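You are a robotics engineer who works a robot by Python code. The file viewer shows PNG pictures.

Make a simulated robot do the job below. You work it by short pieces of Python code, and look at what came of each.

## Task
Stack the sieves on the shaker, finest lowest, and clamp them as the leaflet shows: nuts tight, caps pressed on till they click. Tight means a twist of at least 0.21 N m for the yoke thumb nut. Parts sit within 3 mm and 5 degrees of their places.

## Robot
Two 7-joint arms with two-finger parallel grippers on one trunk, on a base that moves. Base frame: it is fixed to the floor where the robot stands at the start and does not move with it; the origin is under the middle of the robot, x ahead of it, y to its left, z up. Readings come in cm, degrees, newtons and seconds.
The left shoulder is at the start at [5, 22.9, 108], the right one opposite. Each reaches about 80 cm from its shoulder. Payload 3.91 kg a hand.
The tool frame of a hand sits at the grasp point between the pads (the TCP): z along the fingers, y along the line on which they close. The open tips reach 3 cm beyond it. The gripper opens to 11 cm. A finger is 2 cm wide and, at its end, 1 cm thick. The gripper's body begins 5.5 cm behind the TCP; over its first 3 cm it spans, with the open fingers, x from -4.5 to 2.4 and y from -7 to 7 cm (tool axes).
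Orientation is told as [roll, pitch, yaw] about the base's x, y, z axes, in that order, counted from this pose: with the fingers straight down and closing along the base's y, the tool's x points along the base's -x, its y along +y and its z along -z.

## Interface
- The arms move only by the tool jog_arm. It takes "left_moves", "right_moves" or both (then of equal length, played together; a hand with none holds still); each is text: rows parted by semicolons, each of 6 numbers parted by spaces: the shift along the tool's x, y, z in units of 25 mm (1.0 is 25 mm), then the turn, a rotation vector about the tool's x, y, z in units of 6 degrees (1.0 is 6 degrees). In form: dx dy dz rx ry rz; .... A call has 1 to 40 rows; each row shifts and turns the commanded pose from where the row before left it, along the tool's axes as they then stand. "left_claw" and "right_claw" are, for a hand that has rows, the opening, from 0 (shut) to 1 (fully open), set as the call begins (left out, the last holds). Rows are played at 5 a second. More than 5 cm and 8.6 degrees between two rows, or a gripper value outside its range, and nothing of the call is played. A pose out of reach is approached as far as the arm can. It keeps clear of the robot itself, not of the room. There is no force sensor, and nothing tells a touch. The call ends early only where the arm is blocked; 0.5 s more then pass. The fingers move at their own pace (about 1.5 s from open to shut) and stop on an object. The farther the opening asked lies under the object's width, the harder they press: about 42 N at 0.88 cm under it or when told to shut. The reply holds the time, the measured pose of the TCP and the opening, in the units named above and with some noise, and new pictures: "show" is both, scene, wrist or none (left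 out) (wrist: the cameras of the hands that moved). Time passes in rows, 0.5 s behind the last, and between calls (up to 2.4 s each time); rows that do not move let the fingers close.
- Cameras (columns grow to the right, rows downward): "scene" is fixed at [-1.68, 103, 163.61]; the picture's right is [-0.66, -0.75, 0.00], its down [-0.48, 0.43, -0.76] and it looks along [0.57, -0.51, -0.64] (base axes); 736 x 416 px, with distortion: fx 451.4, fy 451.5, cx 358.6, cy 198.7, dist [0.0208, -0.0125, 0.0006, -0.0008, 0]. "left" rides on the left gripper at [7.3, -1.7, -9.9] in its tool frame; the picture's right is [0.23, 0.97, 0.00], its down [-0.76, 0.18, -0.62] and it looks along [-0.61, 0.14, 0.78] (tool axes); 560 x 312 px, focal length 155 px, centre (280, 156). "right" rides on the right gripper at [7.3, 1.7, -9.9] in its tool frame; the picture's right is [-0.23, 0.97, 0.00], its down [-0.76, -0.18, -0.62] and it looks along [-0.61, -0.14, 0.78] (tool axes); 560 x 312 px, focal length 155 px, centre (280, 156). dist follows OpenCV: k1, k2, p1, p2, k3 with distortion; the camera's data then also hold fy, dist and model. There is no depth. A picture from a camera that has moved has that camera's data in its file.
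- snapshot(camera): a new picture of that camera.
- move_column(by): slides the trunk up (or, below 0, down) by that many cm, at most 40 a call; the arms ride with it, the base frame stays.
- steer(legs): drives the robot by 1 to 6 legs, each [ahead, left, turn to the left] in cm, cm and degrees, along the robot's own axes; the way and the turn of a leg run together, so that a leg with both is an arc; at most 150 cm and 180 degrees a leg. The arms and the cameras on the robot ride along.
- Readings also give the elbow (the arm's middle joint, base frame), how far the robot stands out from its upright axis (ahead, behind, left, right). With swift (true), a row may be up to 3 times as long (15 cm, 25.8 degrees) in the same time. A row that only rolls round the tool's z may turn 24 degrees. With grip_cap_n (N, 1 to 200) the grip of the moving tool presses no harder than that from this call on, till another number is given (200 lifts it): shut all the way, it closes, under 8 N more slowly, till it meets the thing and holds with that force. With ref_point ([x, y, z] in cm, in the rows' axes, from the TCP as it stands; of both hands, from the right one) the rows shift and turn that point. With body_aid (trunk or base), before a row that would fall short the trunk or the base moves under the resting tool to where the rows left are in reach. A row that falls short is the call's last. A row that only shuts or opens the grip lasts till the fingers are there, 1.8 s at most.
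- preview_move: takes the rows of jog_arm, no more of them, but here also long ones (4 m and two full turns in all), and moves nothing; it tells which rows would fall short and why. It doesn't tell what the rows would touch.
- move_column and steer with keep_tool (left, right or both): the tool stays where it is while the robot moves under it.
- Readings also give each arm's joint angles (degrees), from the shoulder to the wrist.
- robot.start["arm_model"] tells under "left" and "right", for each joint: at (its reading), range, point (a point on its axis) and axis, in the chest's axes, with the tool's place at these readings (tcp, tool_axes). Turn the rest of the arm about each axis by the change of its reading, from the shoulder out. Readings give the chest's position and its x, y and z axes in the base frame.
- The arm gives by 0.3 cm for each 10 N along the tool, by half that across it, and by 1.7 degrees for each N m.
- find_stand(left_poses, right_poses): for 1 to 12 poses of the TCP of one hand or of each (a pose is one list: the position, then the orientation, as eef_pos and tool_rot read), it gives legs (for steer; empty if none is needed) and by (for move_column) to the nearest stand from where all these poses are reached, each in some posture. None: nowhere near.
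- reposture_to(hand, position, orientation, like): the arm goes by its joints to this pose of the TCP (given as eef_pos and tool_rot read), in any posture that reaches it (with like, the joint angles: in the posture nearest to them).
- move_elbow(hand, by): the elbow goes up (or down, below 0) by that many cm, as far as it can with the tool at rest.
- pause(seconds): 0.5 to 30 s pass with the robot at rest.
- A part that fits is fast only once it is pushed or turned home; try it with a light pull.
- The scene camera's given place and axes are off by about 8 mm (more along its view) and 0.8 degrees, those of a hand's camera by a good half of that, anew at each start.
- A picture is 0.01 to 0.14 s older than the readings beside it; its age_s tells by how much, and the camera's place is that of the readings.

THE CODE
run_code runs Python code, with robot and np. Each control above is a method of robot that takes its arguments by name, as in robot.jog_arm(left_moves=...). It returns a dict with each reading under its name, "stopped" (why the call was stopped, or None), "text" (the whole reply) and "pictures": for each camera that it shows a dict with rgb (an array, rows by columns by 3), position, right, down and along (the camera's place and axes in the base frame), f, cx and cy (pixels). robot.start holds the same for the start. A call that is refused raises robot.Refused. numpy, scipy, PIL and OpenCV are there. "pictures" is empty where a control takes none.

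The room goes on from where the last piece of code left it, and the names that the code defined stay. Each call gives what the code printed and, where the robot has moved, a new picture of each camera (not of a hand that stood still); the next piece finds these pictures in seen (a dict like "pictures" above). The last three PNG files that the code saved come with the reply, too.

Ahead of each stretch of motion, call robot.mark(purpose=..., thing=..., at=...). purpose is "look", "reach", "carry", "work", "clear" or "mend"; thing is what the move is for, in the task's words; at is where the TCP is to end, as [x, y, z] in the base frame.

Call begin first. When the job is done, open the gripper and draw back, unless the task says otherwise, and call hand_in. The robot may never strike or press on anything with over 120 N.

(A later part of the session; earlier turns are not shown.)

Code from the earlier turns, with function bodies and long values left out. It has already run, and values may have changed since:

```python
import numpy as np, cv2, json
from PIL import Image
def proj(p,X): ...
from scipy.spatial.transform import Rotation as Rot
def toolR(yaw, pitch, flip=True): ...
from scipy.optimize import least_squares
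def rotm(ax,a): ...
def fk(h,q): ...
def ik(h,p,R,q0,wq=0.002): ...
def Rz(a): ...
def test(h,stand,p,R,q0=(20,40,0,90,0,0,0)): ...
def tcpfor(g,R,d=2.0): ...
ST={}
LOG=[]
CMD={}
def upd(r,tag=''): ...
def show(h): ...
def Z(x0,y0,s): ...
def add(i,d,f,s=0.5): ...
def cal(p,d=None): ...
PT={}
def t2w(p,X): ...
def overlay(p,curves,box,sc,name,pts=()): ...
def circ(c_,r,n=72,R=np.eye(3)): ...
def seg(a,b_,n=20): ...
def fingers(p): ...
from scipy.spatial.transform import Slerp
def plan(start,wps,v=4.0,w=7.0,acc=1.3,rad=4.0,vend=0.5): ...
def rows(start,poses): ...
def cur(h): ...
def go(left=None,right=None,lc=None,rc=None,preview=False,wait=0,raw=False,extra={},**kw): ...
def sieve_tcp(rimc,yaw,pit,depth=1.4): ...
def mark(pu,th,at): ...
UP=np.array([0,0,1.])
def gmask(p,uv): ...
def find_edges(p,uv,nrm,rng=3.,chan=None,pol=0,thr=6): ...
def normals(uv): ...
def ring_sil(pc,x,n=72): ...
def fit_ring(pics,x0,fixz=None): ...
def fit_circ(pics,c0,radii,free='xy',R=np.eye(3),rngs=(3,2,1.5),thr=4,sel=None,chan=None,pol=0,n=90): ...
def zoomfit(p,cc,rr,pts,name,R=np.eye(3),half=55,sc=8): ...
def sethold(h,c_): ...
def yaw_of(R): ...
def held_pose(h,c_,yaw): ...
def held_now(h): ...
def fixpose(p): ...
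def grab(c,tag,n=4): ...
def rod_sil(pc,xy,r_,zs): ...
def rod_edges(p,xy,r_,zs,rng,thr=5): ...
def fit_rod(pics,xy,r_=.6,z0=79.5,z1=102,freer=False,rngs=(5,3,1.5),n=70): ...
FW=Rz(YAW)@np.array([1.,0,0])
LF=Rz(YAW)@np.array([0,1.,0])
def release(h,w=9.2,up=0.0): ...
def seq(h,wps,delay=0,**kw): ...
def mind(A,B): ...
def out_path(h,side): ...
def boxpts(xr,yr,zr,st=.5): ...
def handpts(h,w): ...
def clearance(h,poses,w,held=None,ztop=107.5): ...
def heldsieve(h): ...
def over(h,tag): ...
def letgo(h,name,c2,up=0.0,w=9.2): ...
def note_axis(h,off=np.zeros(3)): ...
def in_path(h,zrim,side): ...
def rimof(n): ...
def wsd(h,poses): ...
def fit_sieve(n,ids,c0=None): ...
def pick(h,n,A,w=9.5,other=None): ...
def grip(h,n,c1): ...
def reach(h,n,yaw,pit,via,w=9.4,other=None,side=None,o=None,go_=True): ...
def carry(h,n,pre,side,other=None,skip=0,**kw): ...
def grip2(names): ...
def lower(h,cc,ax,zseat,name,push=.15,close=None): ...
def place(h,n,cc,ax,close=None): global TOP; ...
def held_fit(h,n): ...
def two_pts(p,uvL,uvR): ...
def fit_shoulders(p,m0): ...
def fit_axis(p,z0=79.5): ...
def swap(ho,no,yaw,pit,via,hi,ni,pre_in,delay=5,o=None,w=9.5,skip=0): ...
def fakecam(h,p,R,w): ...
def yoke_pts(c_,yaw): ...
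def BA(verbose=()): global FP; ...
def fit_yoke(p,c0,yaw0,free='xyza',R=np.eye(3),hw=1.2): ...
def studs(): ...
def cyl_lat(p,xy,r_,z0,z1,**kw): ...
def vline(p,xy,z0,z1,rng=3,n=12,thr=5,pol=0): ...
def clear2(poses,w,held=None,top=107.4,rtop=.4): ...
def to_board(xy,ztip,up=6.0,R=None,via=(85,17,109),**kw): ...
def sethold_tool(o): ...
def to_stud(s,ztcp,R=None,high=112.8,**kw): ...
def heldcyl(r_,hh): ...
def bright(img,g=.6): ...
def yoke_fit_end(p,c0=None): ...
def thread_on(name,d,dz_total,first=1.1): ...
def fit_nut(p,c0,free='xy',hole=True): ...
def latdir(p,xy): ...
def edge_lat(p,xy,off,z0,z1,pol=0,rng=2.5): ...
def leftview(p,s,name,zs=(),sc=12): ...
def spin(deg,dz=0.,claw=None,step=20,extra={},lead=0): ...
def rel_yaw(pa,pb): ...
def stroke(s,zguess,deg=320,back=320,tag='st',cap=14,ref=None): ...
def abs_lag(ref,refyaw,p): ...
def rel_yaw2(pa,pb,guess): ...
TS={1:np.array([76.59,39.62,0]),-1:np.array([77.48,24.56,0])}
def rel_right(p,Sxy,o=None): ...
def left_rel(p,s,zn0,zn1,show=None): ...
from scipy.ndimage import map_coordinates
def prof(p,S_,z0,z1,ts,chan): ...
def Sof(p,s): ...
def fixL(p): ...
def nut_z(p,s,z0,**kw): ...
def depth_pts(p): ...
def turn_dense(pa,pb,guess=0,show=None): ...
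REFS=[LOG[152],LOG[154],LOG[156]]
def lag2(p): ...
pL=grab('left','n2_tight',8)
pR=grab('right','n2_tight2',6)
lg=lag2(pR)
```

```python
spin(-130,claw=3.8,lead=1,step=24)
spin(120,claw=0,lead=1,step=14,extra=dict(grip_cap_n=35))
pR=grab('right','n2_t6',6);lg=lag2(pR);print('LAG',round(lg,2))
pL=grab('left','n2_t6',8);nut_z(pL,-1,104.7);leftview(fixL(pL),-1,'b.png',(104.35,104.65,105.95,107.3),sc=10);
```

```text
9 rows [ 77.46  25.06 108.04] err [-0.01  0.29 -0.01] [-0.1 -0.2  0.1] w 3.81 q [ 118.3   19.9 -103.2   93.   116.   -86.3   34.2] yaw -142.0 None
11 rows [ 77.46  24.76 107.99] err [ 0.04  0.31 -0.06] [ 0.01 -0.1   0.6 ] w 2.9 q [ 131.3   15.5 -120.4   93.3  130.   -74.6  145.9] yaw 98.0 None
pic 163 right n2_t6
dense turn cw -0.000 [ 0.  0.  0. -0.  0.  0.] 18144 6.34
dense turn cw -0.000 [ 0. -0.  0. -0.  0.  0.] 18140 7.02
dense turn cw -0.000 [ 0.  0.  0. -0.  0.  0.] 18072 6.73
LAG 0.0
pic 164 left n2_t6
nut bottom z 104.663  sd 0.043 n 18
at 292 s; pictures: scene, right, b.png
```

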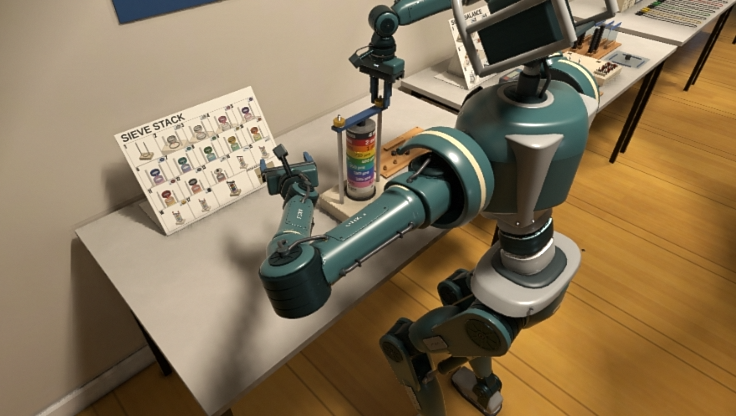

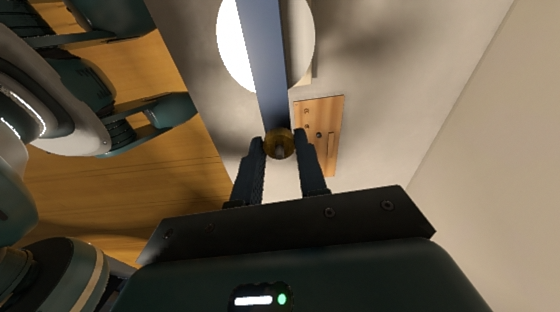

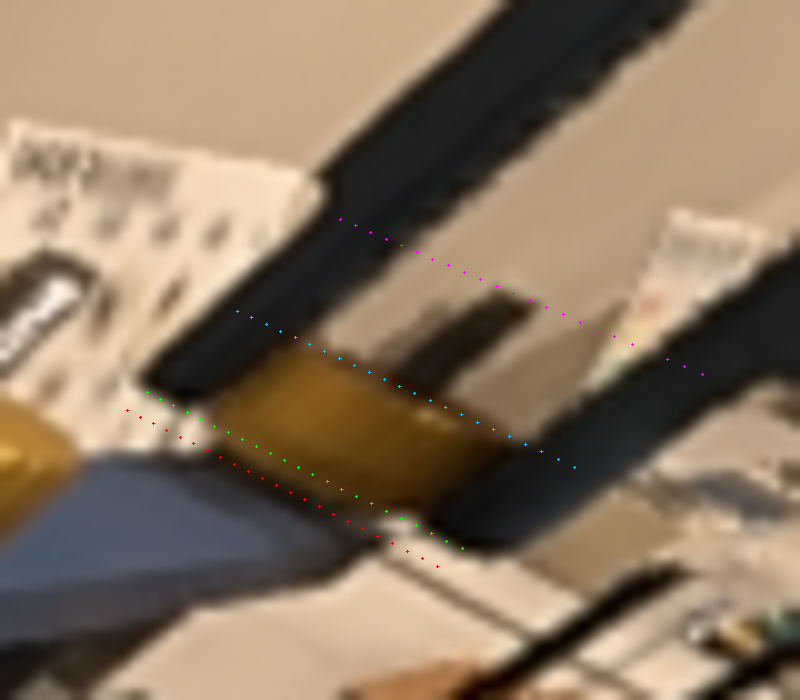

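```python
print([round(-turn_dense(r_,LOG[163],-.5),2) for r_ in REFS+[LOG[158]]])
print([round(-rel_yaw(r_,LOG[163]),2) for r_ in REFS+[LOG[158]]])
for i in (161,164): nut_z(LOG[i],-1,104.7)
```

```text
dense turn cw -1.069 [ 0.04 -0.26  1.07 -0.04  0.13  0.1 ] 18116 1.86
dense turn cw -1.242 [ 0.15 -0.41  1.24 -0.04  0.13 -0.  ] 18134 1.87
dense turn cw -1.128 [ 0.4  -0.27  1.13 -0.04  0.14  0.1 ] 18070 1.65
dense turn cw -1.155 [ 0.11 -0.06  1.15 -0.01  0.03  0.04] 18109 1.57
[np.float64(1.07), np.float64(1.24), np.float64(1.13), np.float64(1.15)]
turn cw -0.603 +- 0.053 [-0.07  0.01  0.6  -0.09  0.47  0.65] 61
turn cw -0.998 +- 0.047 [ 0.74  0.02  1.   -0.05  0.01  0.43] 61
turn cw -0.171 +- 0.055 [-0.02  1.42  0.17  0.63  0.61  0.52] 61
turn cw -1.423 +- 0.061 [ 0.01 -1.24  1.42 -0.94  0.18  0.18] 65
[np.float64(0.6), np.float64(1.0), np.float64(0.17), np.float64(1.42)]
nut bottom z 104.705  sd 0.044 n 18
nut bottom z 104.663  sd 0.043 n 18
at 292 s; pictures: none, as the robot has not moved
```

```python
best=[]
for i,p in enumerate(LOG):
    if p.get('cam')=='right' and i!=141:
        pc=cal(p)
        for k in('cap1','cap2'):
            c=PT[k];d=np.linalg.norm(c-pc['position']);uv=proj(pc,c[None])[0]
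            if (c-pc['position'])@pc['along']>0 and 15<uv[0]<545 and 15<uv[1]<297 and gmask(p,uv[None])[0]: best.append((round(d,1),i,k,p['tag'],uv.round()))
best.sort(key=lambda x:x[0]);print(best[:12])
ims=[]
for d,i,k,t,uv in best[:8]:
    u,v=uv.astype(int);ims.append(np.array(Image.fromarray((255*(LOG[i]['rgb'][v-14:v+16,u-15:u+15]/255.)**.7).astype(np.uint8)).resize((330,330),Image.BICUBIC)))
Image.fromarray(np.vstack([np.hstack(ims[:4]),np.hstack(ims[4:8])])).save('a.png')
```

```text
[(np.float64(12.2), 102, 'cap2', 'w2_pre', array([241.,  59.])), (np.float64(12.2), 103, 'cap2', 'w2_grip', array([241.,  59.])), (np.float64(13.1), 95, 'cap1', 'w1_grip', array([192.,  47.])), (np.float64(13.9), 102, 'cap1', 'w2_pre', array([226., 120.])), (np.float64(13.9), 103, 'cap1', 'w2_grip', array([225., 120.])), (np.float64(14.5), 94, 'cap1', 'w1_hover', array([203.,  45.])), (np.float64(15.9), 82, 'cap2', 'yoke_grip', array([352., 133.])), (np.float64(18.2), 79, 'cap2', 'board_vert', array([264.,  68.])), (np.float64(19.6), 79, 'cap1', 'board_vert', array([250., 109.])), (np.float64(20.6), 80, 'cap2', 'yoke_hover', array([334., 110.])), (np.float64(21.0), 114, 'cap2', 'n1_hover', array([255., 190.])), (np.float64(30.5), 44, 'cap2', 'board1', array([287., 102.]))]
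at 292 s; pictures: a.png
```

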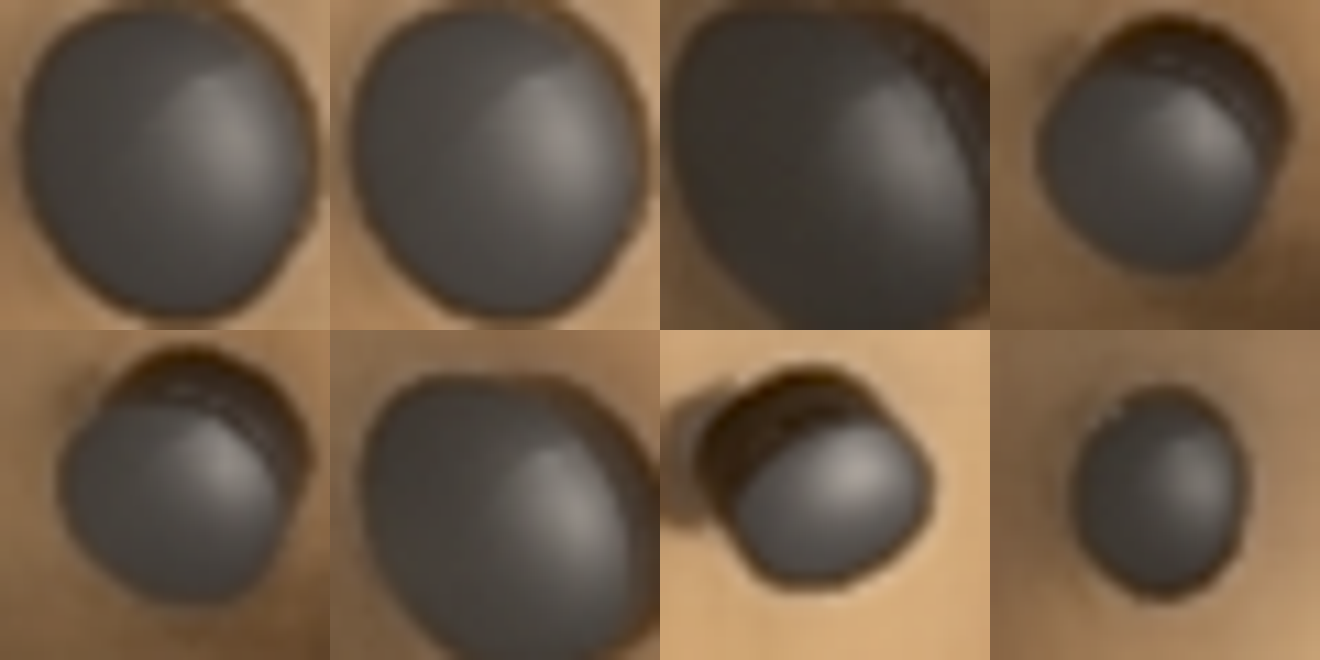

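```python
def cap_pts(c,r,h,e):
    P=[circ(c,r,40),circ(c+h*UP,r,40)]
    for a in np.radians([20,40,60,80]): P.append(circ(c+(h+e*np.sin(a))*UP,r*np.cos(a),40))
    return np.vstack(P)
def hull_of(pc,P):
    uv=proj(pc,P);return uv[cv2.convexHull(uv.astype(np.float32),returnPoints=False)[:,0]]
def sdist(H,E):
    c=H.mean(0);A=H;B=np.roll(H,-1,0);t=B-A;n=np.c_[t[:,1],-t[:,0]];n/=np.linalg.norm(n,axis=1)[:,None]+1e-12;n*=np.sign(((A-c)*n).sum(1))[:,None]
    return ((E[:,None]-A[None])*n[None]).sum(-1).max(1)
def cap_edges(p,c,r,h,e,rng=3):
    pc=cal(p);H=hull_of(pc,cap_pts(c,r,h,e));L=np.r_[0,np.cumsum(np.linalg.norm(np.diff(np.vstack([H,H[:1]]),axis=0),axis=1))];s=np.linspace(0,L[-1],48,endpoint=False)
    Hc=np.vstack([H,H[:1]]);uv=np.c_[np.interp(s,L,Hc[:,0]),np.interp(s,L,Hc[:,1])];t=np.roll(uv,-1,0)-np.roll(uv,1,0);n=np.c_[t[:,1],-t[:,0]];n/=np.linalg.norm(n,axis=1)[:,None];n*=np.sign(((uv-uv.mean(0))*n).sum(1))[:,None]
    E,ok=find_edges(p,uv,n,rng,chan=lambda x:x[...,0],pol=1,thr=5);return E[ok&gmask(p,uv)]
items=[(102,'cap2'),(102,'cap1'),(95,'cap1'),(82,'cap2'),(79,'cap2'),(79,'cap1'),(114,'cap2'),(80,'cap2')]
yy=np.r_[.78,.95,.35,np.concatenate([PT[k][:2] for i,k in items])]
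for rng in(4,2.5,1.5):
    ES=[cap_edges(LOG[i],np.r_[yy[3+2*j:5+2*j],74.4],*yy[:3],rng) for j,(i,k) in enumerate(items)]
    ff=lambda y:np.concatenate([sdist(hull_of(cal(LOG[i]),cap_pts(np.r_[y[3+2*j:5+2*j],74.4],*y[:3])),ES[j]) for j,(i,k) in enumerate(items)])
    rr=least_squares(ff,yy,loss='cauchy',f_scale=.3);yy=rr.x
print(yy[:3].round(3),np.median(abs(rr.fun)))
for j,(i,k) in enumerate(items): print(i,k,yy[3+2*j:5+2*j].round(2),LOG[i]['tp'].round(1),round(yaw_of(LOG[i]['tR'])))
CAPD=yy[:3].copy()
```

```text
[0.833 1.128 0.089] 0.10700651204880471
102 cap2 [86.13  2.87] [84.8  9.8 78. ] -87
102 cap1 [88.84  6.84] [84.8  9.8 78. ] -87
95 cap1 [88.82  6.83] [84.7 14.9 78. ] -87
82 cap2 [86.04  3.02] [92.9  2.4 78.5] -87
79 cap2 [86.12  2.89] [85.5  8.1 84. ] -87
79 cap1 [88.81  6.84] [85.5  8.1 84. ] -87
114 cap2 [85.87  2.97] [88.4 -5.6 79.1] -40
80 cap2 [86.03  3.01] [92.7  2.3 84.1] -87
at 292 s; pictures: none, as the robot has not moved
```

```python
pa,Ra=CMD['right']
gC=np.array([88.8,6.8,77.6])
wps=[(pa+4.8*UP,toolR(120,0)),(np.array([83.5,14.5,111.]),toolR(200,0)),(gC+7*UP,toolR(340,0)),(gC,toolR(340,0))]
ps=seq('right',wps,rad=4,vend=.35,acc=1.1,w=8.2)
print(len(ps),clear2(ps[3:],3.8))
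r=go(right=ps,raw=True,preview=True)
if 'every row' in r['text']:
    mark('clear','second thumb nut',pa)
    release('right',3.8)
    pR=grab('right','n2_rel',4);print('spring-back',turn_dense(LOG[163],pR,.8))
    mark('reach','first cap',gC)
    go(right=ps,raw=True)
    pR=grab('right','c1_at',4);pL=grab('left','nuts',8);nut_z(pL,-1,104.7);nut_z(pL,1,104.7)
    overlay(pR,[cap_pts(pR['tp']+pR['tR']@np.array([.03,0,3.3]),*CAPD)],(230,100,330,180),9,'a.png')
    overlay(pL,[],(395,35,520,125),8,'b.png')
```

```text
36 (np.float64(1.89), 0)
36 rows: every row is in reach
1 rows right [ 77.44  24.66 108.03] err [ 0.02  0.21 -0.02] [ 0.  -0.1 -0.4] w 3.77 q [ 131.5   15.6 -120.6   93.5  130.1  -74.5  146.9] el [63.29, -1.01, 133.66] cz 114.37
["right joints allow a turn about the tool's z of: [40.0, -330.0]"]
pic 165 right n2_rel
dense turn cw 1.268 [ 0.05  0.05 -1.27 -0.07 -0.07 -0.01] 17896 1.58
spring-back 1.2681231480076933
36 rows right [88.82  6.79 77.77] err [ 0.02 -0.01  0.17] [-0.3 -0.3 -0.4] w 3.76 q [  82.4   32.8 -111.2   70.3   92.   -64.  -118.1] el [67.29, -9.4, 109.83] cz 114.08
["right joints allow a turn about the tool's z of: [290.0, -50.0]"]
pic 166 right c1_at
pic 167 left nuts
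nut bottom z 104.671  sd 0.047 n 25
nut bottom z 104.728  sd 0.013 n 25
at 300 s; pictures: scene, right, a.png, b.png
```

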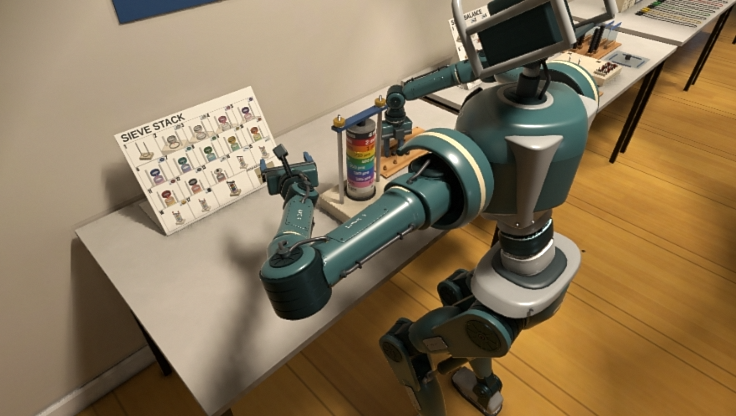

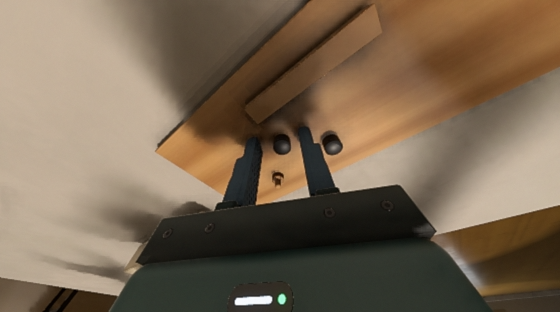

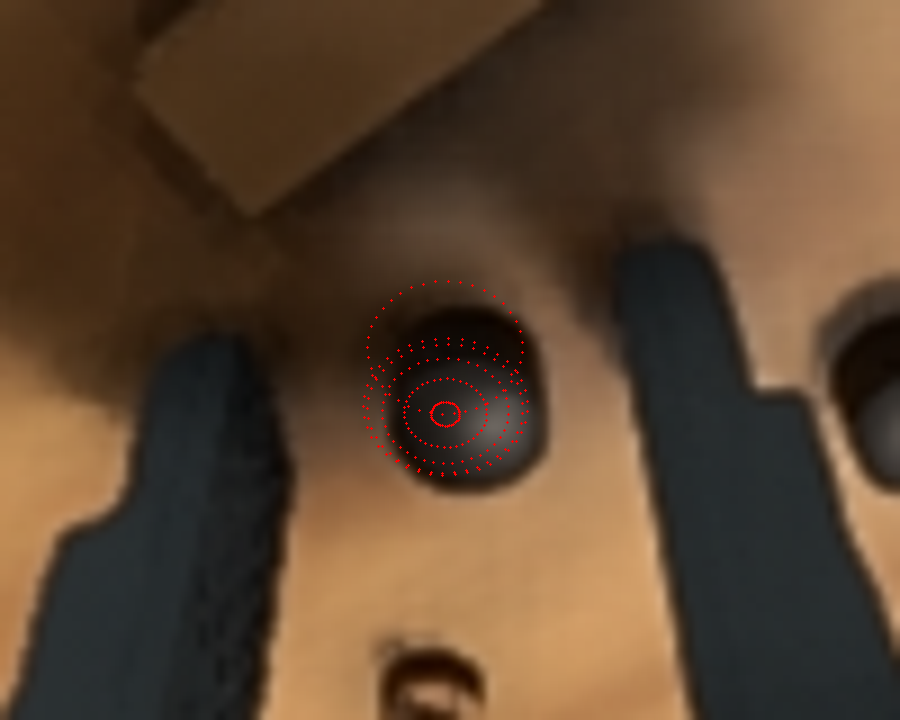

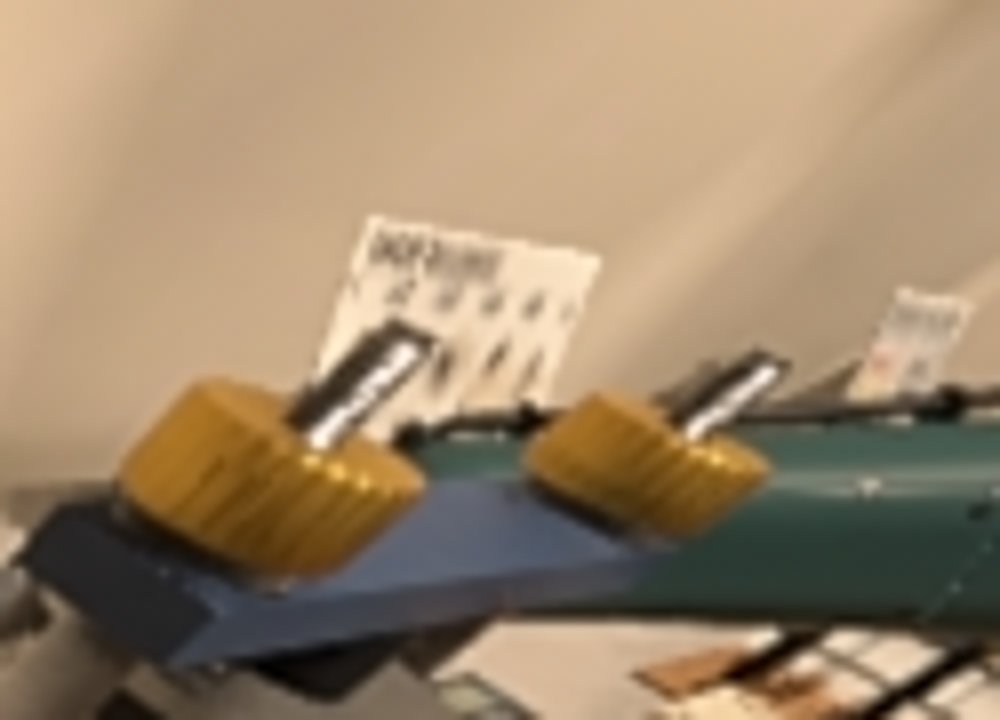

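```python
def fit_cap(p,o0,free='xy',side=None):
    c0=p['tp']+p['tR']@np.array(o0,float);y=np.zeros(3);pc=cal(p)
    D=np.eye(3)[:,['xyz'.index(ch) for ch in free]];y=np.zeros(len(free))
    for rng in(4,2.5,1.5):
        E=cap_edges(p,c0+D@y,*CAPD,rng)
        if side is not None: E=E[side(E)]
        r_=least_squares(lambda y:sdist(hull_of(pc,cap_pts(c0+D@y,*CAPD)),E),y+1e-3,loss='cauchy',f_scale=.3,x_scale=.1);y=r_.x
    c=c0+D@y;o=(c-p['tp'])@p['tR'];print(p['tag'],'cap base',c.round(2),'in tool',o.round(3),len(E),np.median(abs(r_.fun)).round(2));return c,o,E
c,o,E=fit_cap(pR,[-.1,.15,3.25])
c2,o2,E2=fit_cap(pR,[-.1,.15,3.25],'xyz')
overlay(pR,[cap_pts(c,*CAPD)],(260,120,305,165),16,'a.png',E);
```

```text
c1_at cap base [88.53  6.71 74.51] in tool [-0.258  0.176  3.249] 47 0.14
c1_at cap base [88.44  6.77 74.35] in tool [-0.365  0.156  3.409] 47 0.06
at 300 s; pictures: a.png
```

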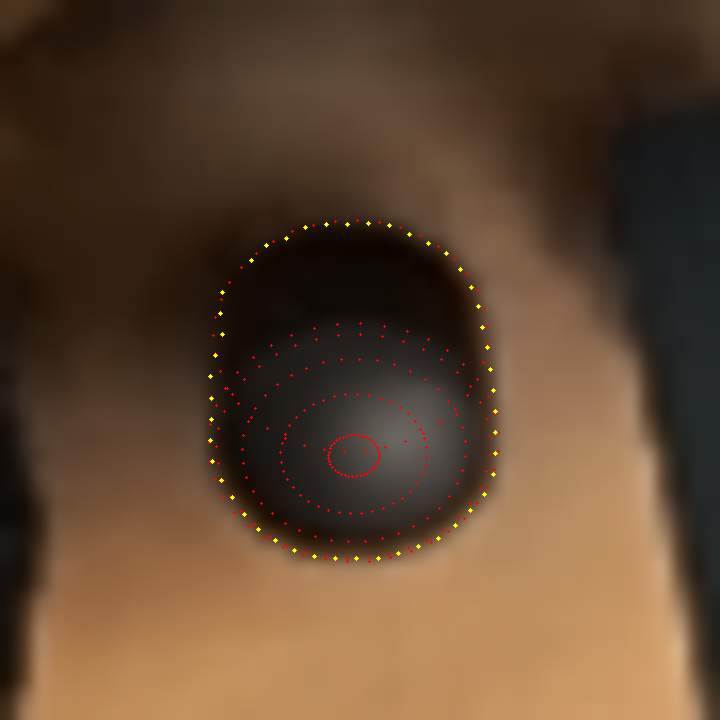

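```python
pa,Ra=CMD['right'];gC=pa+Ra@np.array([-.15,.2,.08])
go(right=[(gC,Ra)]*2,raw=True,rc=0,extra=dict(grip_cap_n=35))
print(ST['right']['w'])
pR=grab('right','c1_grip',4)
overlay(pR,[],(250,110,315,175),12,'a.png');
```

```text
2 rows right [88.81  6.86 77.8 ] err [0.22 0.2  0.28] [-0.  -0.3 -0.1] w 1.63 q [  82.4   33.2 -111.1   70.9   91.9  -63.9 -118.1] el [67.09, -9.58, 109.84] cz 114.08
["right joints allow a turn about the tool's z of: [290.0, -50.0]"]
1.63
pic 168 right c1_grip
at 301 s; pictures: scene, right, a.png
```

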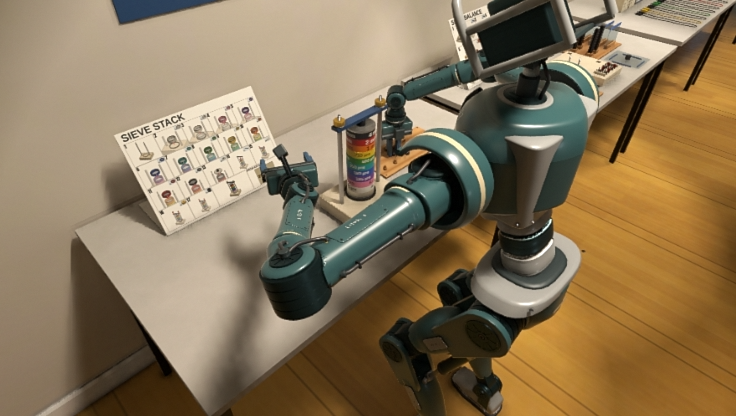

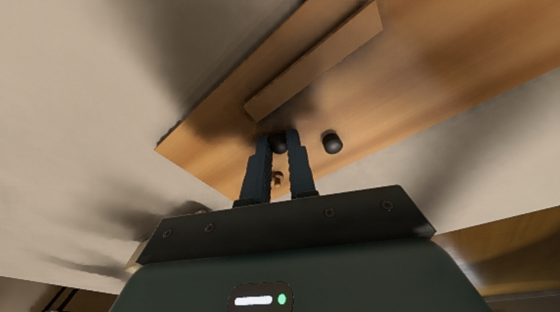

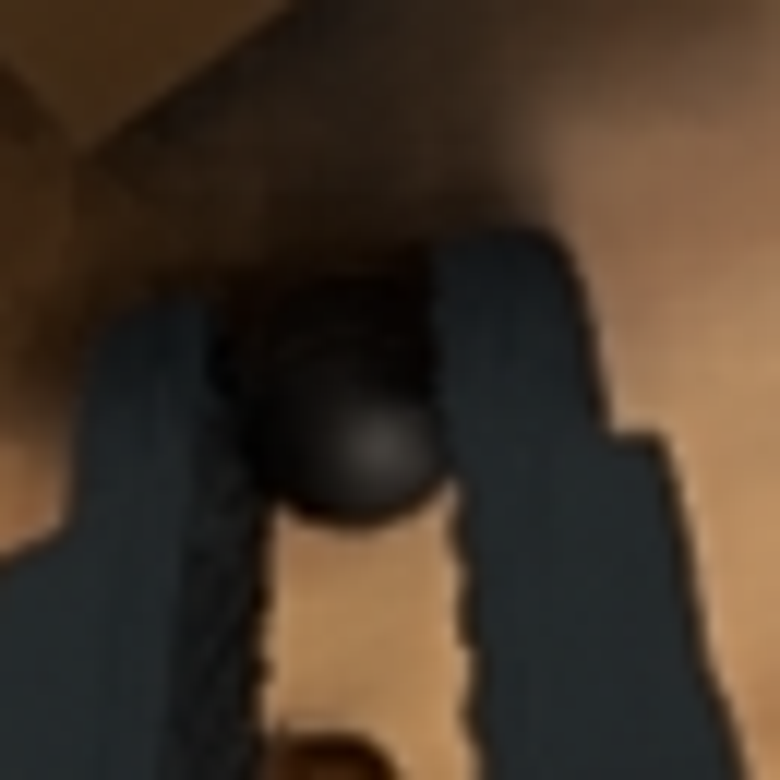

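```python
def fit_cap_held(p,depth,x0=-.1,both=True):
    pc=cal(p);x=x0;out=[]
    base=lambda x:p['tp']+p['tR']@np.array([x,-.04,depth])
    for nm,sel in(('dome',lambda E,m:(E[:,1]>m[1]+4)&(abs(E[:,0]-m[0])<5)),('skirt',lambda E,m:(E[:,1]<m[1]-4)&(abs(E[:,0]-m[0])<5))):
        x=x0
        for rng in(3,1.5):
            H=hull_of(pc,cap_pts(base(x),*CAPD));m=(H.min(0)+H.max(0))/2
            L=np.r_[0,np.cumsum(np.linalg.norm(np.diff(np.vstack([H,H[:1]]),axis=0),axis=1))];s=np.linspace(0,L[-1],72,endpoint=False);Hc=np.vstack([H,H[:1]])
            uv=np.c_[np.interp(s,L,Hc[:,0]),np.interp(s,L,Hc[:,1])];t=np.roll(uv,-1,0)-np.roll(uv,1,0);n=np.c_[t[:,1],-t[:,0]];n/=np.linalg.norm(n,axis=1)[:,None];n*=np.sign(((uv-m)*n).sum(1))[:,None]
            E,ok=find_edges(p,uv,n,rng,chan=lambda x:x[...,0],pol=1,thr=3);E=E[ok&sel(uv,m)]
            if len(E)<3: x=np.nan;break
            x=least_squares(lambda y:sdist(hull_of(pc,cap_pts(base(y[0]),*CAPD)),E),[x+1e-3],loss='cauchy',f_scale=.3,x_scale=.1).x[0]
        out.append(x)
    print(p['tag'],'cap x by dome %.3f by skirt %.3f'%tuple(out));return out
fit_cap_held(LOG[168],3.25);fit_cap_held(LOG[168],3.35)
# nut pose that slid on, for reference
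print(TS)
```

```text
c1_grip cap x by dome -0.095 by skirt -0.100
c1_grip cap x by dome -0.175 by skirt -0.158
{1: array([76.59, 39.62,  0.  ]), -1: array([77.48, 24.56,  0.  ])}
at 301 s; pictures: none, as the robot has not moved
```

```python
TS[-1]=np.array([77.355,24.625,0])
sethold_tool([.05,-.04,2.05])
def cap_path(s,ox,z=110.95):
    pa,Ra=CMD['right'];Rb=toolR(48,0);S_=TS[s]-Rb@np.array([ox,-.04,0]);Rm=Slerp([0,1],Rot.from_matrix([Ra,Rb]))
    via=np.array([85.,16.5,111.]) if s==1 else np.array([84.,13.,110.])
    return seq('right',[(pa+7*UP,Ra),(via,Rm(.6).as_matrix()),(S_+113.4*UP+.8*FW-1.2*LF,Rb),(S_+z*UP,Rb)],rad=4,vend=.3,acc=1.0)
ps=cap_path(1,.05)
print(len(ps),clear2(ps[:-3],1.6,heldcyl(.85,1.25),rtop=1.5))
r=go(right=ps,raw=True,preview=True)
if 'every row' in r['text']:
    mark('carry','first cap',ps[-1][0])
    go(right=ps,raw=True)
    pR=grab('right','c1_over',6);pL=grab('left','c1_over',10)
    leftview(fixL(pL),1,'b.png',(105.95,107.3),sc=10)
    overlay(pR,[],(245,100,315,170),12,'a.png')
```

```text
20 (np.float64(2.11), 12)
20 rows: every row is in reach
20 rows right [ 76.65  39.73 110.88] err [ 0.06  0.17 -0.07] [-0.3 -0.2 -0.5] w 1.56 q [ 112.    -6.9  -90.5   64.7  111.   -96.6 -151.6] el [67.55, 11.51, 125.75] cz 114.49
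["right joints allow a turn about the tool's z of: [340.0, -20.0]"]
pic 169 right c1_over
pic 170 left c1_over
at 305 s; pictures: scene, right, b.png, a.png
```

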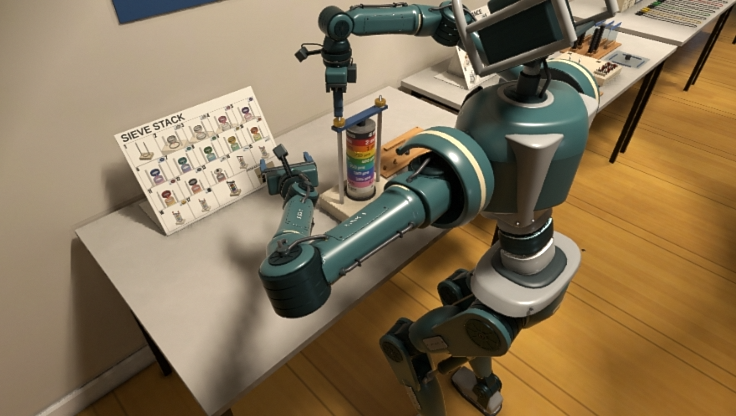

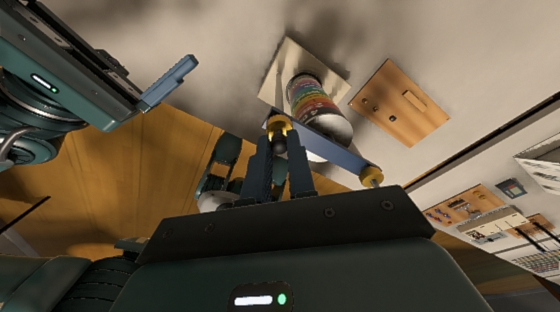

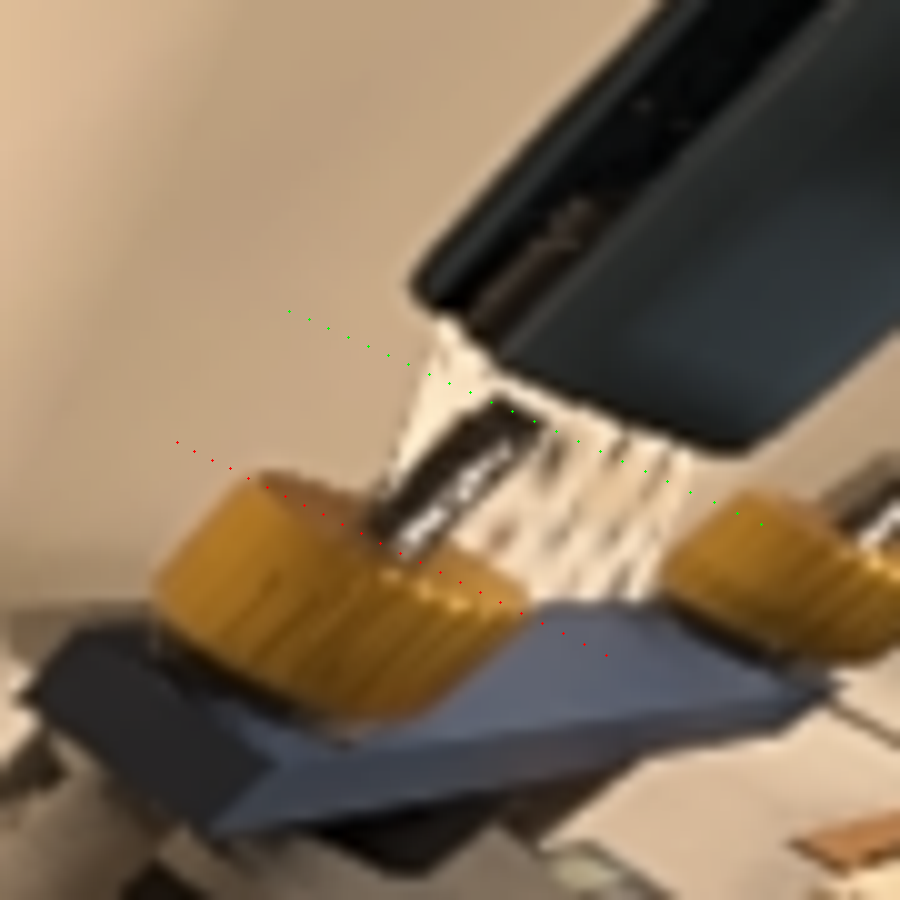

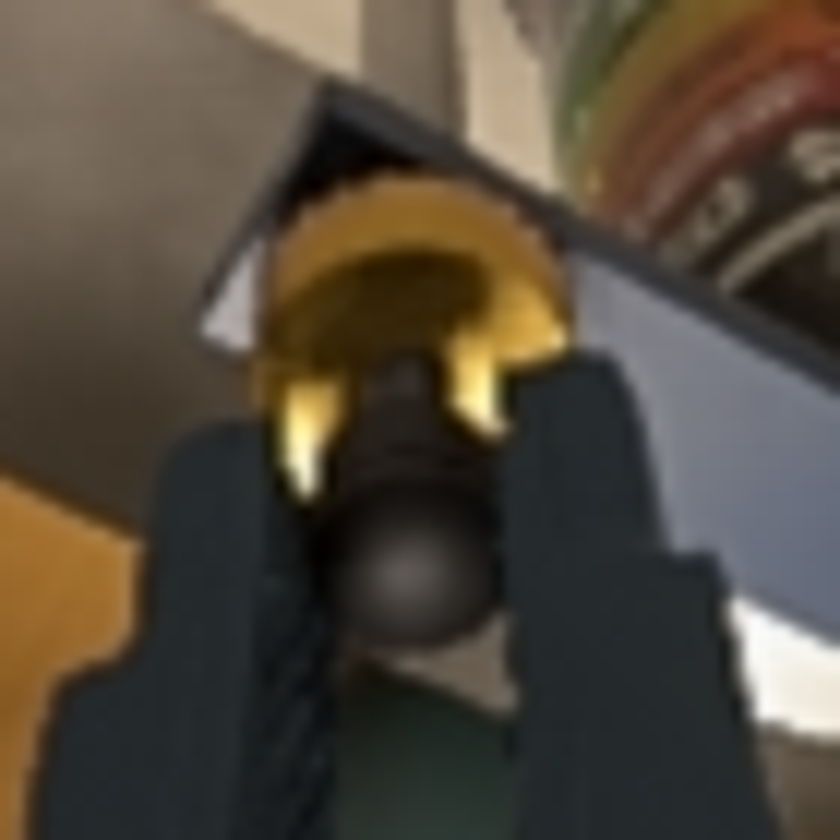

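```python
def cap_left(p,s,name,z0=107.9,z1=108.6):
    p=fixL(p);S_=Sof(p,s);lat=latdir(p,S_)
    ts=np.arange(-2.6,2.4,.02);g_=prof(p,S_,z0,z1,ts,lambda x:x[...,0]);d=np.gradient(g_,ts)
    print('finger edges %.2f %.2f'%(ts[np.argmin(d[:80])],ts[150+np.argmax(d[150:])]));print(np.c_[ts,g_][130:210:4].T.round(2))
    t2=np.arange(-.9,.9,.02);g2=prof(p,S_,106.6,107.0,t2,lambda x:x.mean(-1));d2=np.gradient(g2,t2);print('stud edges %.2f %.2f'%(t2[np.argmin(d2[:35])],t2[55+np.argmax(d2[55:])]))
    # rectified side view
    pc=cal(p);T,Z=np.meshgrid(np.arange(2.6,-2.6,-.008),np.arange(110,104.2,-.008));uv=proj(pc,(S_*[1,1,0]+T[...,None]*lat+Z[...,None]*UP).reshape(-1,3)).reshape(*T.shape,2).astype(np.float32)
    im=cv2.remap(p['rgb'],uv[...,0],uv[...,1],cv2.INTER_CUBIC);im=(255*(im/255.)**.5).astype(np.uint8)
    for t in(-.8,0,.8): im[::6,int((2.6-t)/.008)]=(255,0,0)
    for z in(105.95,106.5,107.3,107.7,108.9): im[int((110-z)/.008),::6]=(0,255,0)
    if name: Image.fromarray(im).save(name)
    return im
im=cap_left(LOG[170],1,'b.png')
def cap_right(p,ox,depth,name):
    pc=cal(p);cb=p['tp']+p['tR']@np.array([ox,-.04,depth]);v=pc['position']-cb;v[2]=0;v/=np.linalg.norm(v);lat=latdir(p,cb)
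    a=vline(p,np.r_[cb[:2],0]+1.5*lat,105.0,105.8,rng=2.5);b=vline(p,np.r_[cb[:2],0]-1.5*lat,105.0,105.8,rng=2.5)
    cn,rn,en=fit_circ([p],np.r_[cb[:2],104.74],[1.47],'xy',n=64,rngs=(3,2,1.5),thr=3,sel=lambda e,k:e@v>.15,chan=lambda x:x[...,0]-x[...,2])
    print('nut sides %.3f %.3f | bottom rim - cap: lat %.3f toward cam %.3f'%(a[0],b[0],(cn-cb)@lat,(cn-cb)@v),lat.round(2),v.round(2),'cap base z',cb[2].round(2))
    overlay(p,[cap_pts(cb,*CAPD)[:80],circ(cn,1.47,64),circ(np.r_[cb[:2],105.95],.4,24),circ(np.r_[cb[:2],105.95],1.4,48)],(255,108,305,160),16,name,en)
    return cb,cn
fit_cap_held(LOG[169],3.25)
cap_right(LOG[169],-.1,3.25,'a.png');
```

```text
finger edges -1.72 1.56
[[ 0.    0.08  0.16  0.24  0.32  0.4   0.48  0.56  0.64  0.72  0.8   0.88
   0.96  1.04  1.12  1.2   1.28  1.36  1.44  1.52]
 [37.5  38.75 40.05 40.84 44.66 56.43 51.21 30.57 26.86 36.25 51.81 54.17
  27.2   7.99  8.33 20.95 43.07 46.16 35.3  70.73]]
stud edges -0.40 0.30
c1_over cap x by dome -0.100 by skirt -0.130
fit [ 76.45  39.6  104.74] [1.47] med 0.26 n 30
nut sides -0.117 0.066 | bottom rim - cap: lat -0.004 toward cam -0.141 [ 0.57 -0.82  0.  ] [0.82 0.57 0.  ] cap base z 107.63
at 305 s; pictures: b.png, a.png
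```

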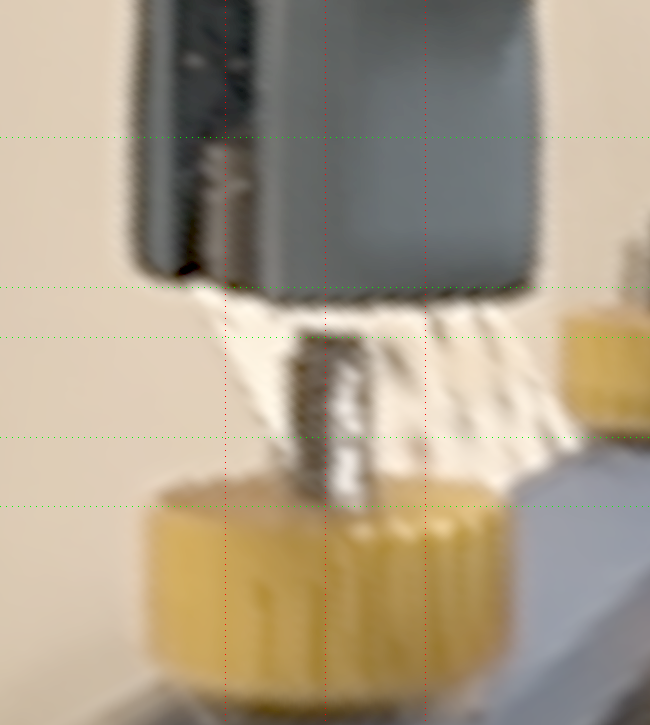

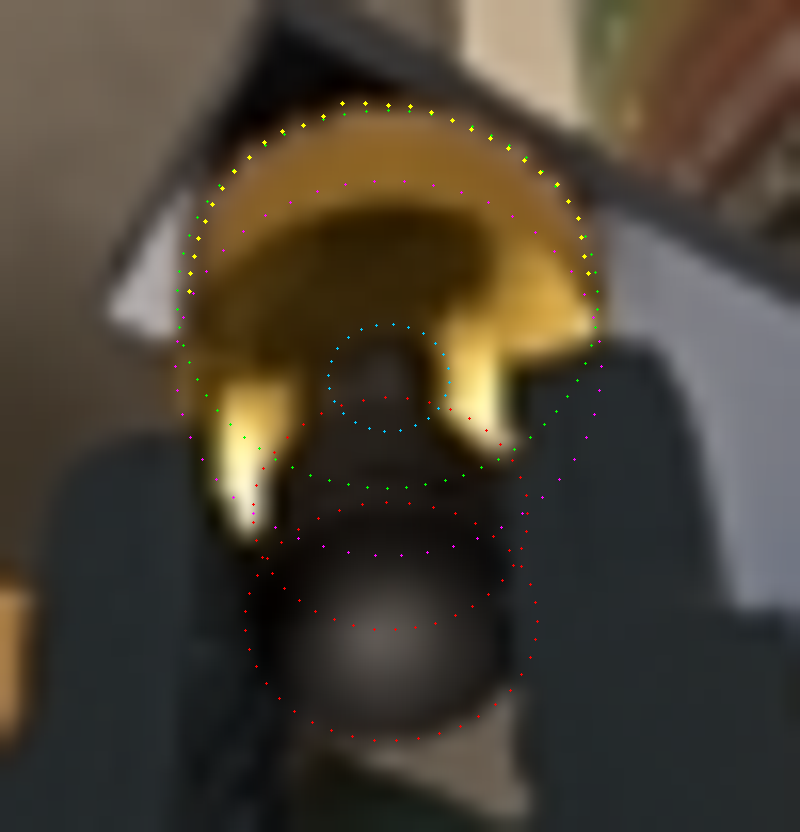

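```python
def cap_z(p,s,z0):
    """height of the near fingertip's lower edge in the left camera"""
    p=fixL(p);S_=Sof(p,s);lat=latdir(p,S_);pc=cal(p);im=p['rgb'].astype(float)[...,0];zs=np.arange(z0-.6,z0+.6,.01);g_=[]
    for z in zs:
        uv=proj(pc,np.array([np.r_[S_[:2],z]+t*lat for t in np.linspace(-1.3,-.6,9)]));g_.append(map_coordinates(im,[uv[:,1],uv[:,0]],order=3).mean())
    z=zs[np.argmin(np.gradient(g_))];print('near fingertip z %.2f'%z);return z
cap_z(LOG[170],1,107.6)
pa,Ra=CMD['right'];d=np.array([-.125,-.07,0])
mark('carry','first cap',pa+d-1.0*UP)
go(right=[(pa+d-.25*UP,Ra),(pa+d-1.0*UP,Ra)],v=.35,acc=.3,vend=.25,rad=.15)
pR=grab('right','c1_on',6);pL=grab('left','c1_on',10);cap_z(pL,1,106.8)
cap_left(pL,1,'b.png',107.0,107.6);overlay(pR,[],(245,100,315,170),12,'a.png');
```

```text
near fingertip z 107.55
4 rows right [ 76.61  39.67 109.86] err [ 0.15  0.18 -0.09] [-0.3 -0.1 -0.6] w 1.56 q [ 111.1   -6.3  -90.9   66.4  110.3  -95.7 -150.8] el [67.74, 11.24, 125.11] cz 114.49
["right joints allow a turn about the tool's z of: [340.0, -20.0]"]
pic 171 right c1_on
pic 172 left c1_on
near fingertip z 106.49
finger edges -1.88 1.42
[[0.0000e+00 8.0000e-02 1.6000e-01 2.4000e-01 3.2000e-01 4.0000e-01
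  4.8000e-01 5.6000e-01 6.4000e-01 7.2000e-01 8.0000e-01 8.8000e-01
  9.6000e-01 1.0400e+00 1.1200e+00 1.2000e+00 1.2800e+00 1.3600e+00
  1.4400e+00 1.5200e+00]
 [4.1970e+01 4.3280e+01 4.6460e+01 5.0960e+01 4.8190e+01 3.4450e+01
  2.8230e+01 3.8090e+01 5.4060e+01 6.1660e+01 3.6150e+01 8.4300e+00
  4.6100e+00 1.6580e+01 4.0690e+01 4.7310e+01 3.6380e+01 6.2800e+01
  1.4293e+02 1.9852e+02]]
stud edges -0.58 0.64
at 306 s; pictures: scene, right, b.png, a.png
```

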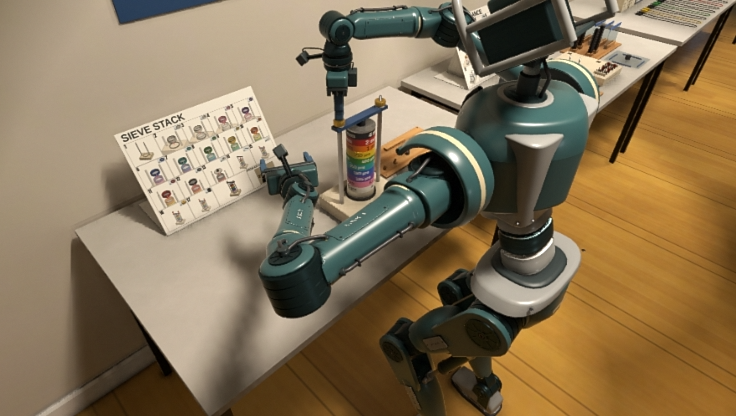

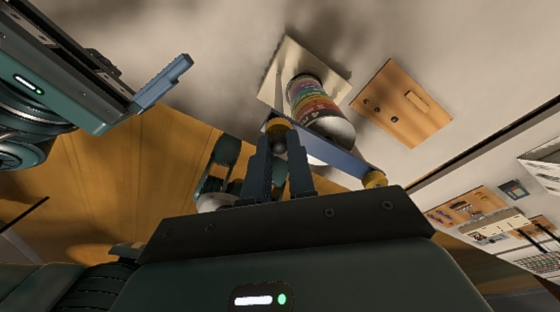

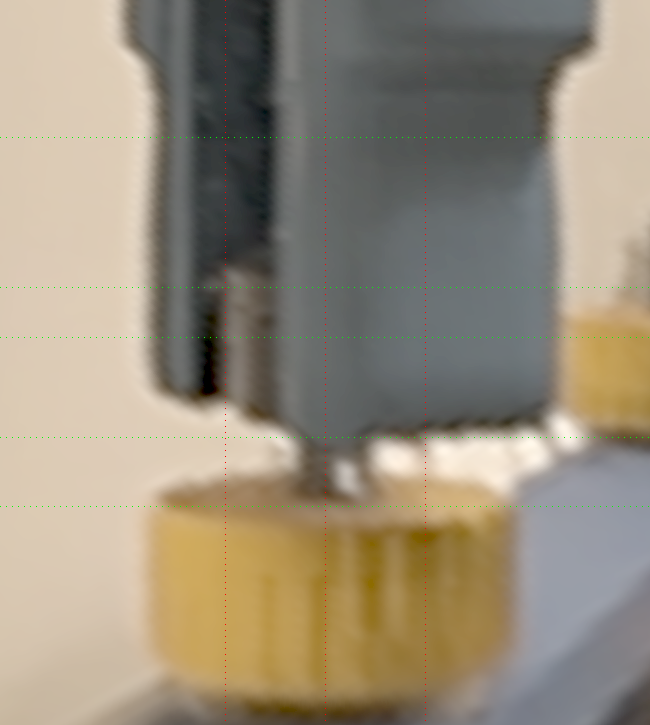

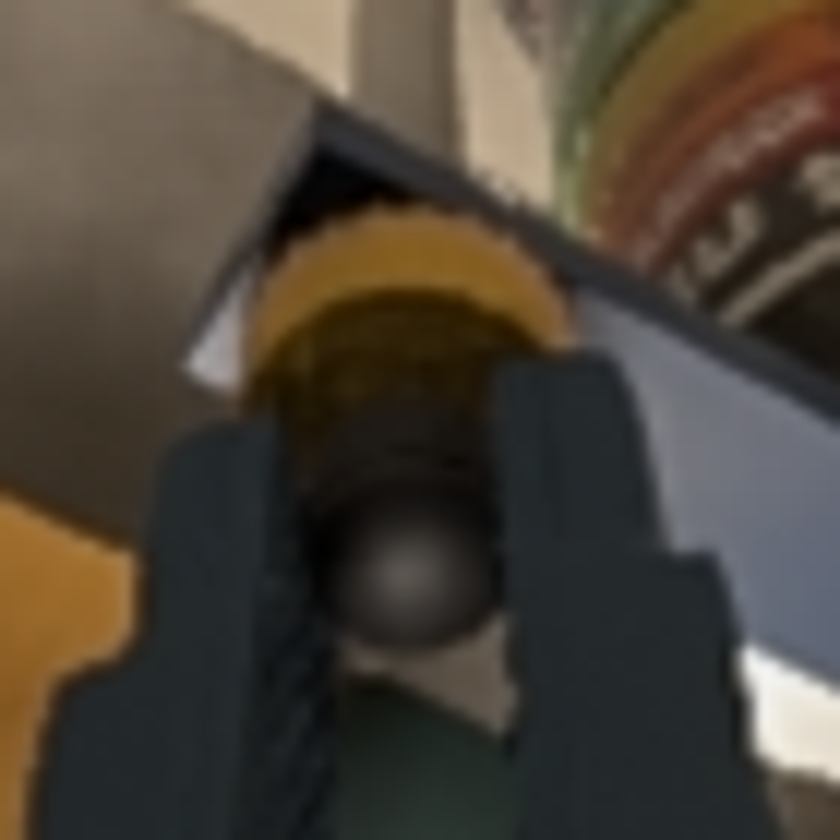

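```python
pa,Ra=CMD['right'];zc0=pa[2]
mark('work','first cap',pa-.95*UP)
go(right=[(pa-.95*UP,Ra)],v=.25,acc=.2,vend=.12)
pR=grab('right','c1_press',6);pL=grab('left','c1_press',10);cap_z(pL,1,106.2)
im=cap_left(pL,1,'b.png',106.7,107.3);overlay(pR,[],(245,100,315,170),12,'a.png');fit_cap_held(pR,3.25);fit_cap_held(LOG[171],3.25);
```

```text
5 rows right [ 76.54  39.67 109.59] err [0.08 0.18 0.59] [ 0.  -0.4 -0.6] w 1.56 q [ 110.7   -6.1  -90.8   66.7  109.7  -95.3 -150.6] el [67.87, 11.34, 125.48] cz 114.52
["right joints allow a turn about the tool's z of: [340.0, -20.0]"]
pic 173 right c1_press
pic 174 left c1_press
near fingertip z 106.27
finger edges -1.72 1.54
[[0.000e+00 8.000e-02 1.600e-01 2.400e-01 3.200e-01 4.000e-01 4.800e-01
  5.600e-01 6.400e-01 7.200e-01 8.000e-01 8.800e-01 9.600e-01 1.040e+00
  1.120e+00 1.200e+00 1.280e+00 1.360e+00 1.440e+00 1.520e+00]
 [3.688e+01 3.828e+01 3.913e+01 4.007e+01 4.379e+01 5.632e+01 5.103e+01
  3.011e+01 2.818e+01 3.918e+01 5.490e+01 5.610e+01 2.677e+01 5.310e+00
  4.770e+00 2.072e+01 3.967e+01 3.836e+01 3.907e+01 9.189e+01]]
stud edges -0.22 0.76
c1_press cap x by dome -0.125 by skirt -0.025
c1_on cap x by dome -0.124 by skirt -0.053
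at 308 s; pictures: scene, b.png, a.png
```

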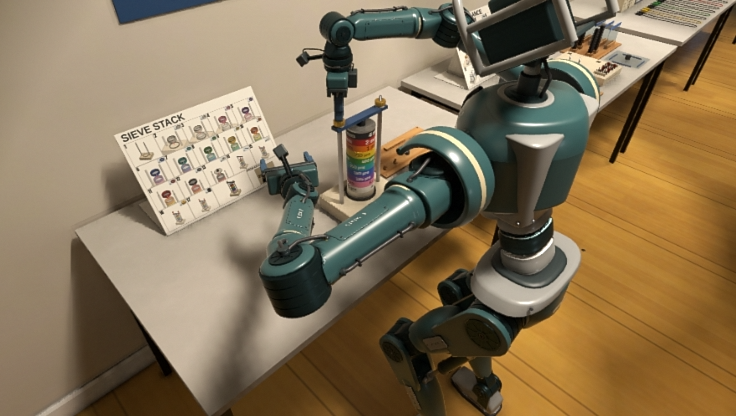

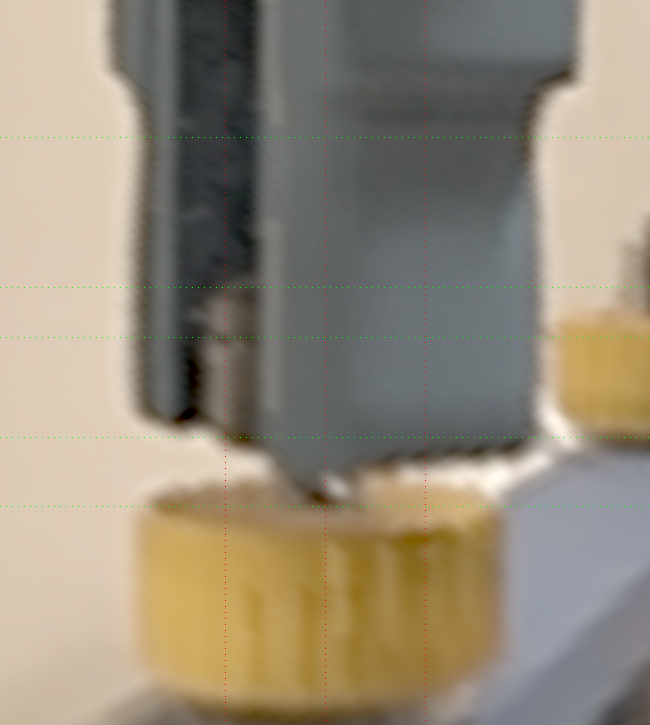

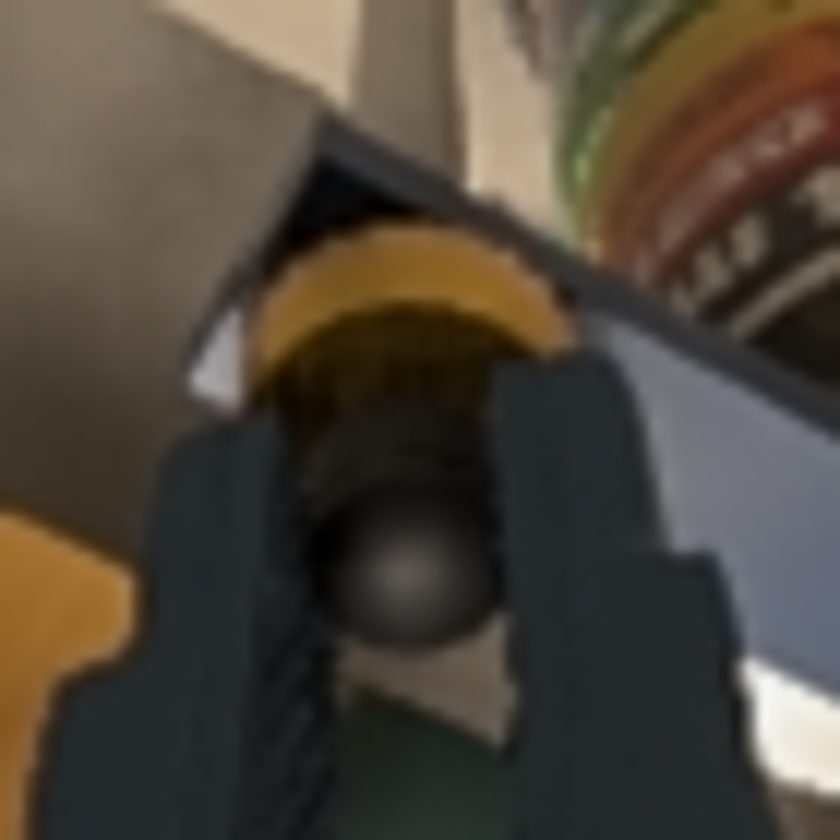

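```python
pa,Ra=CMD['right']
go(right=[(pa-.42*UP,Ra)],v=.2,acc=.2,vend=.12)
pR=grab('right','c1_press2',6);pL=grab('left','c1_press2',10);cap_z(pL,1,106.2)
im2=cap_left(pL,1,None,106.7,107.3);Image.fromarray(np.hstack([im,im2])).save('b.png');overlay(pR,[],(245,100,315,170),12,'a.png');fit_cap_held(pR,3.25);
```

```text
3 rows right [ 76.53  39.66 109.58] err [0.07 0.17 1.  ] [ 0.1 -0.6 -0.7] w 1.56 q [ 111.2   -6.1  -91.8   67.   110.5  -94.3 -150.6] el [67.72, 11.17, 125.76] cz 114.65
["right joints allow a turn about the tool's z of: [340.0, -20.0]"]
pic 175 right c1_press2
pic 176 left c1_press2
near fingertip z 106.25
finger edges -1.70 1.58
[[ 0.    0.08  0.16  0.24  0.32  0.4   0.48  0.56  0.64  0.72  0.8   0.88
   0.96  1.04  1.12  1.2   1.28  1.36  1.44  1.52]
 [36.87 38.15 39.75 40.25 43.27 56.24 55.88 36.4  26.84 33.51 50.07 56.2
  31.87  8.26  4.35 13.56 36.05 43.73 35.02 65.54]]
stud edges -0.26 0.78
c1_press2 cap x by dome -0.139 by skirt -0.089
at 308 s; pictures: scene, b.png, a.png
```

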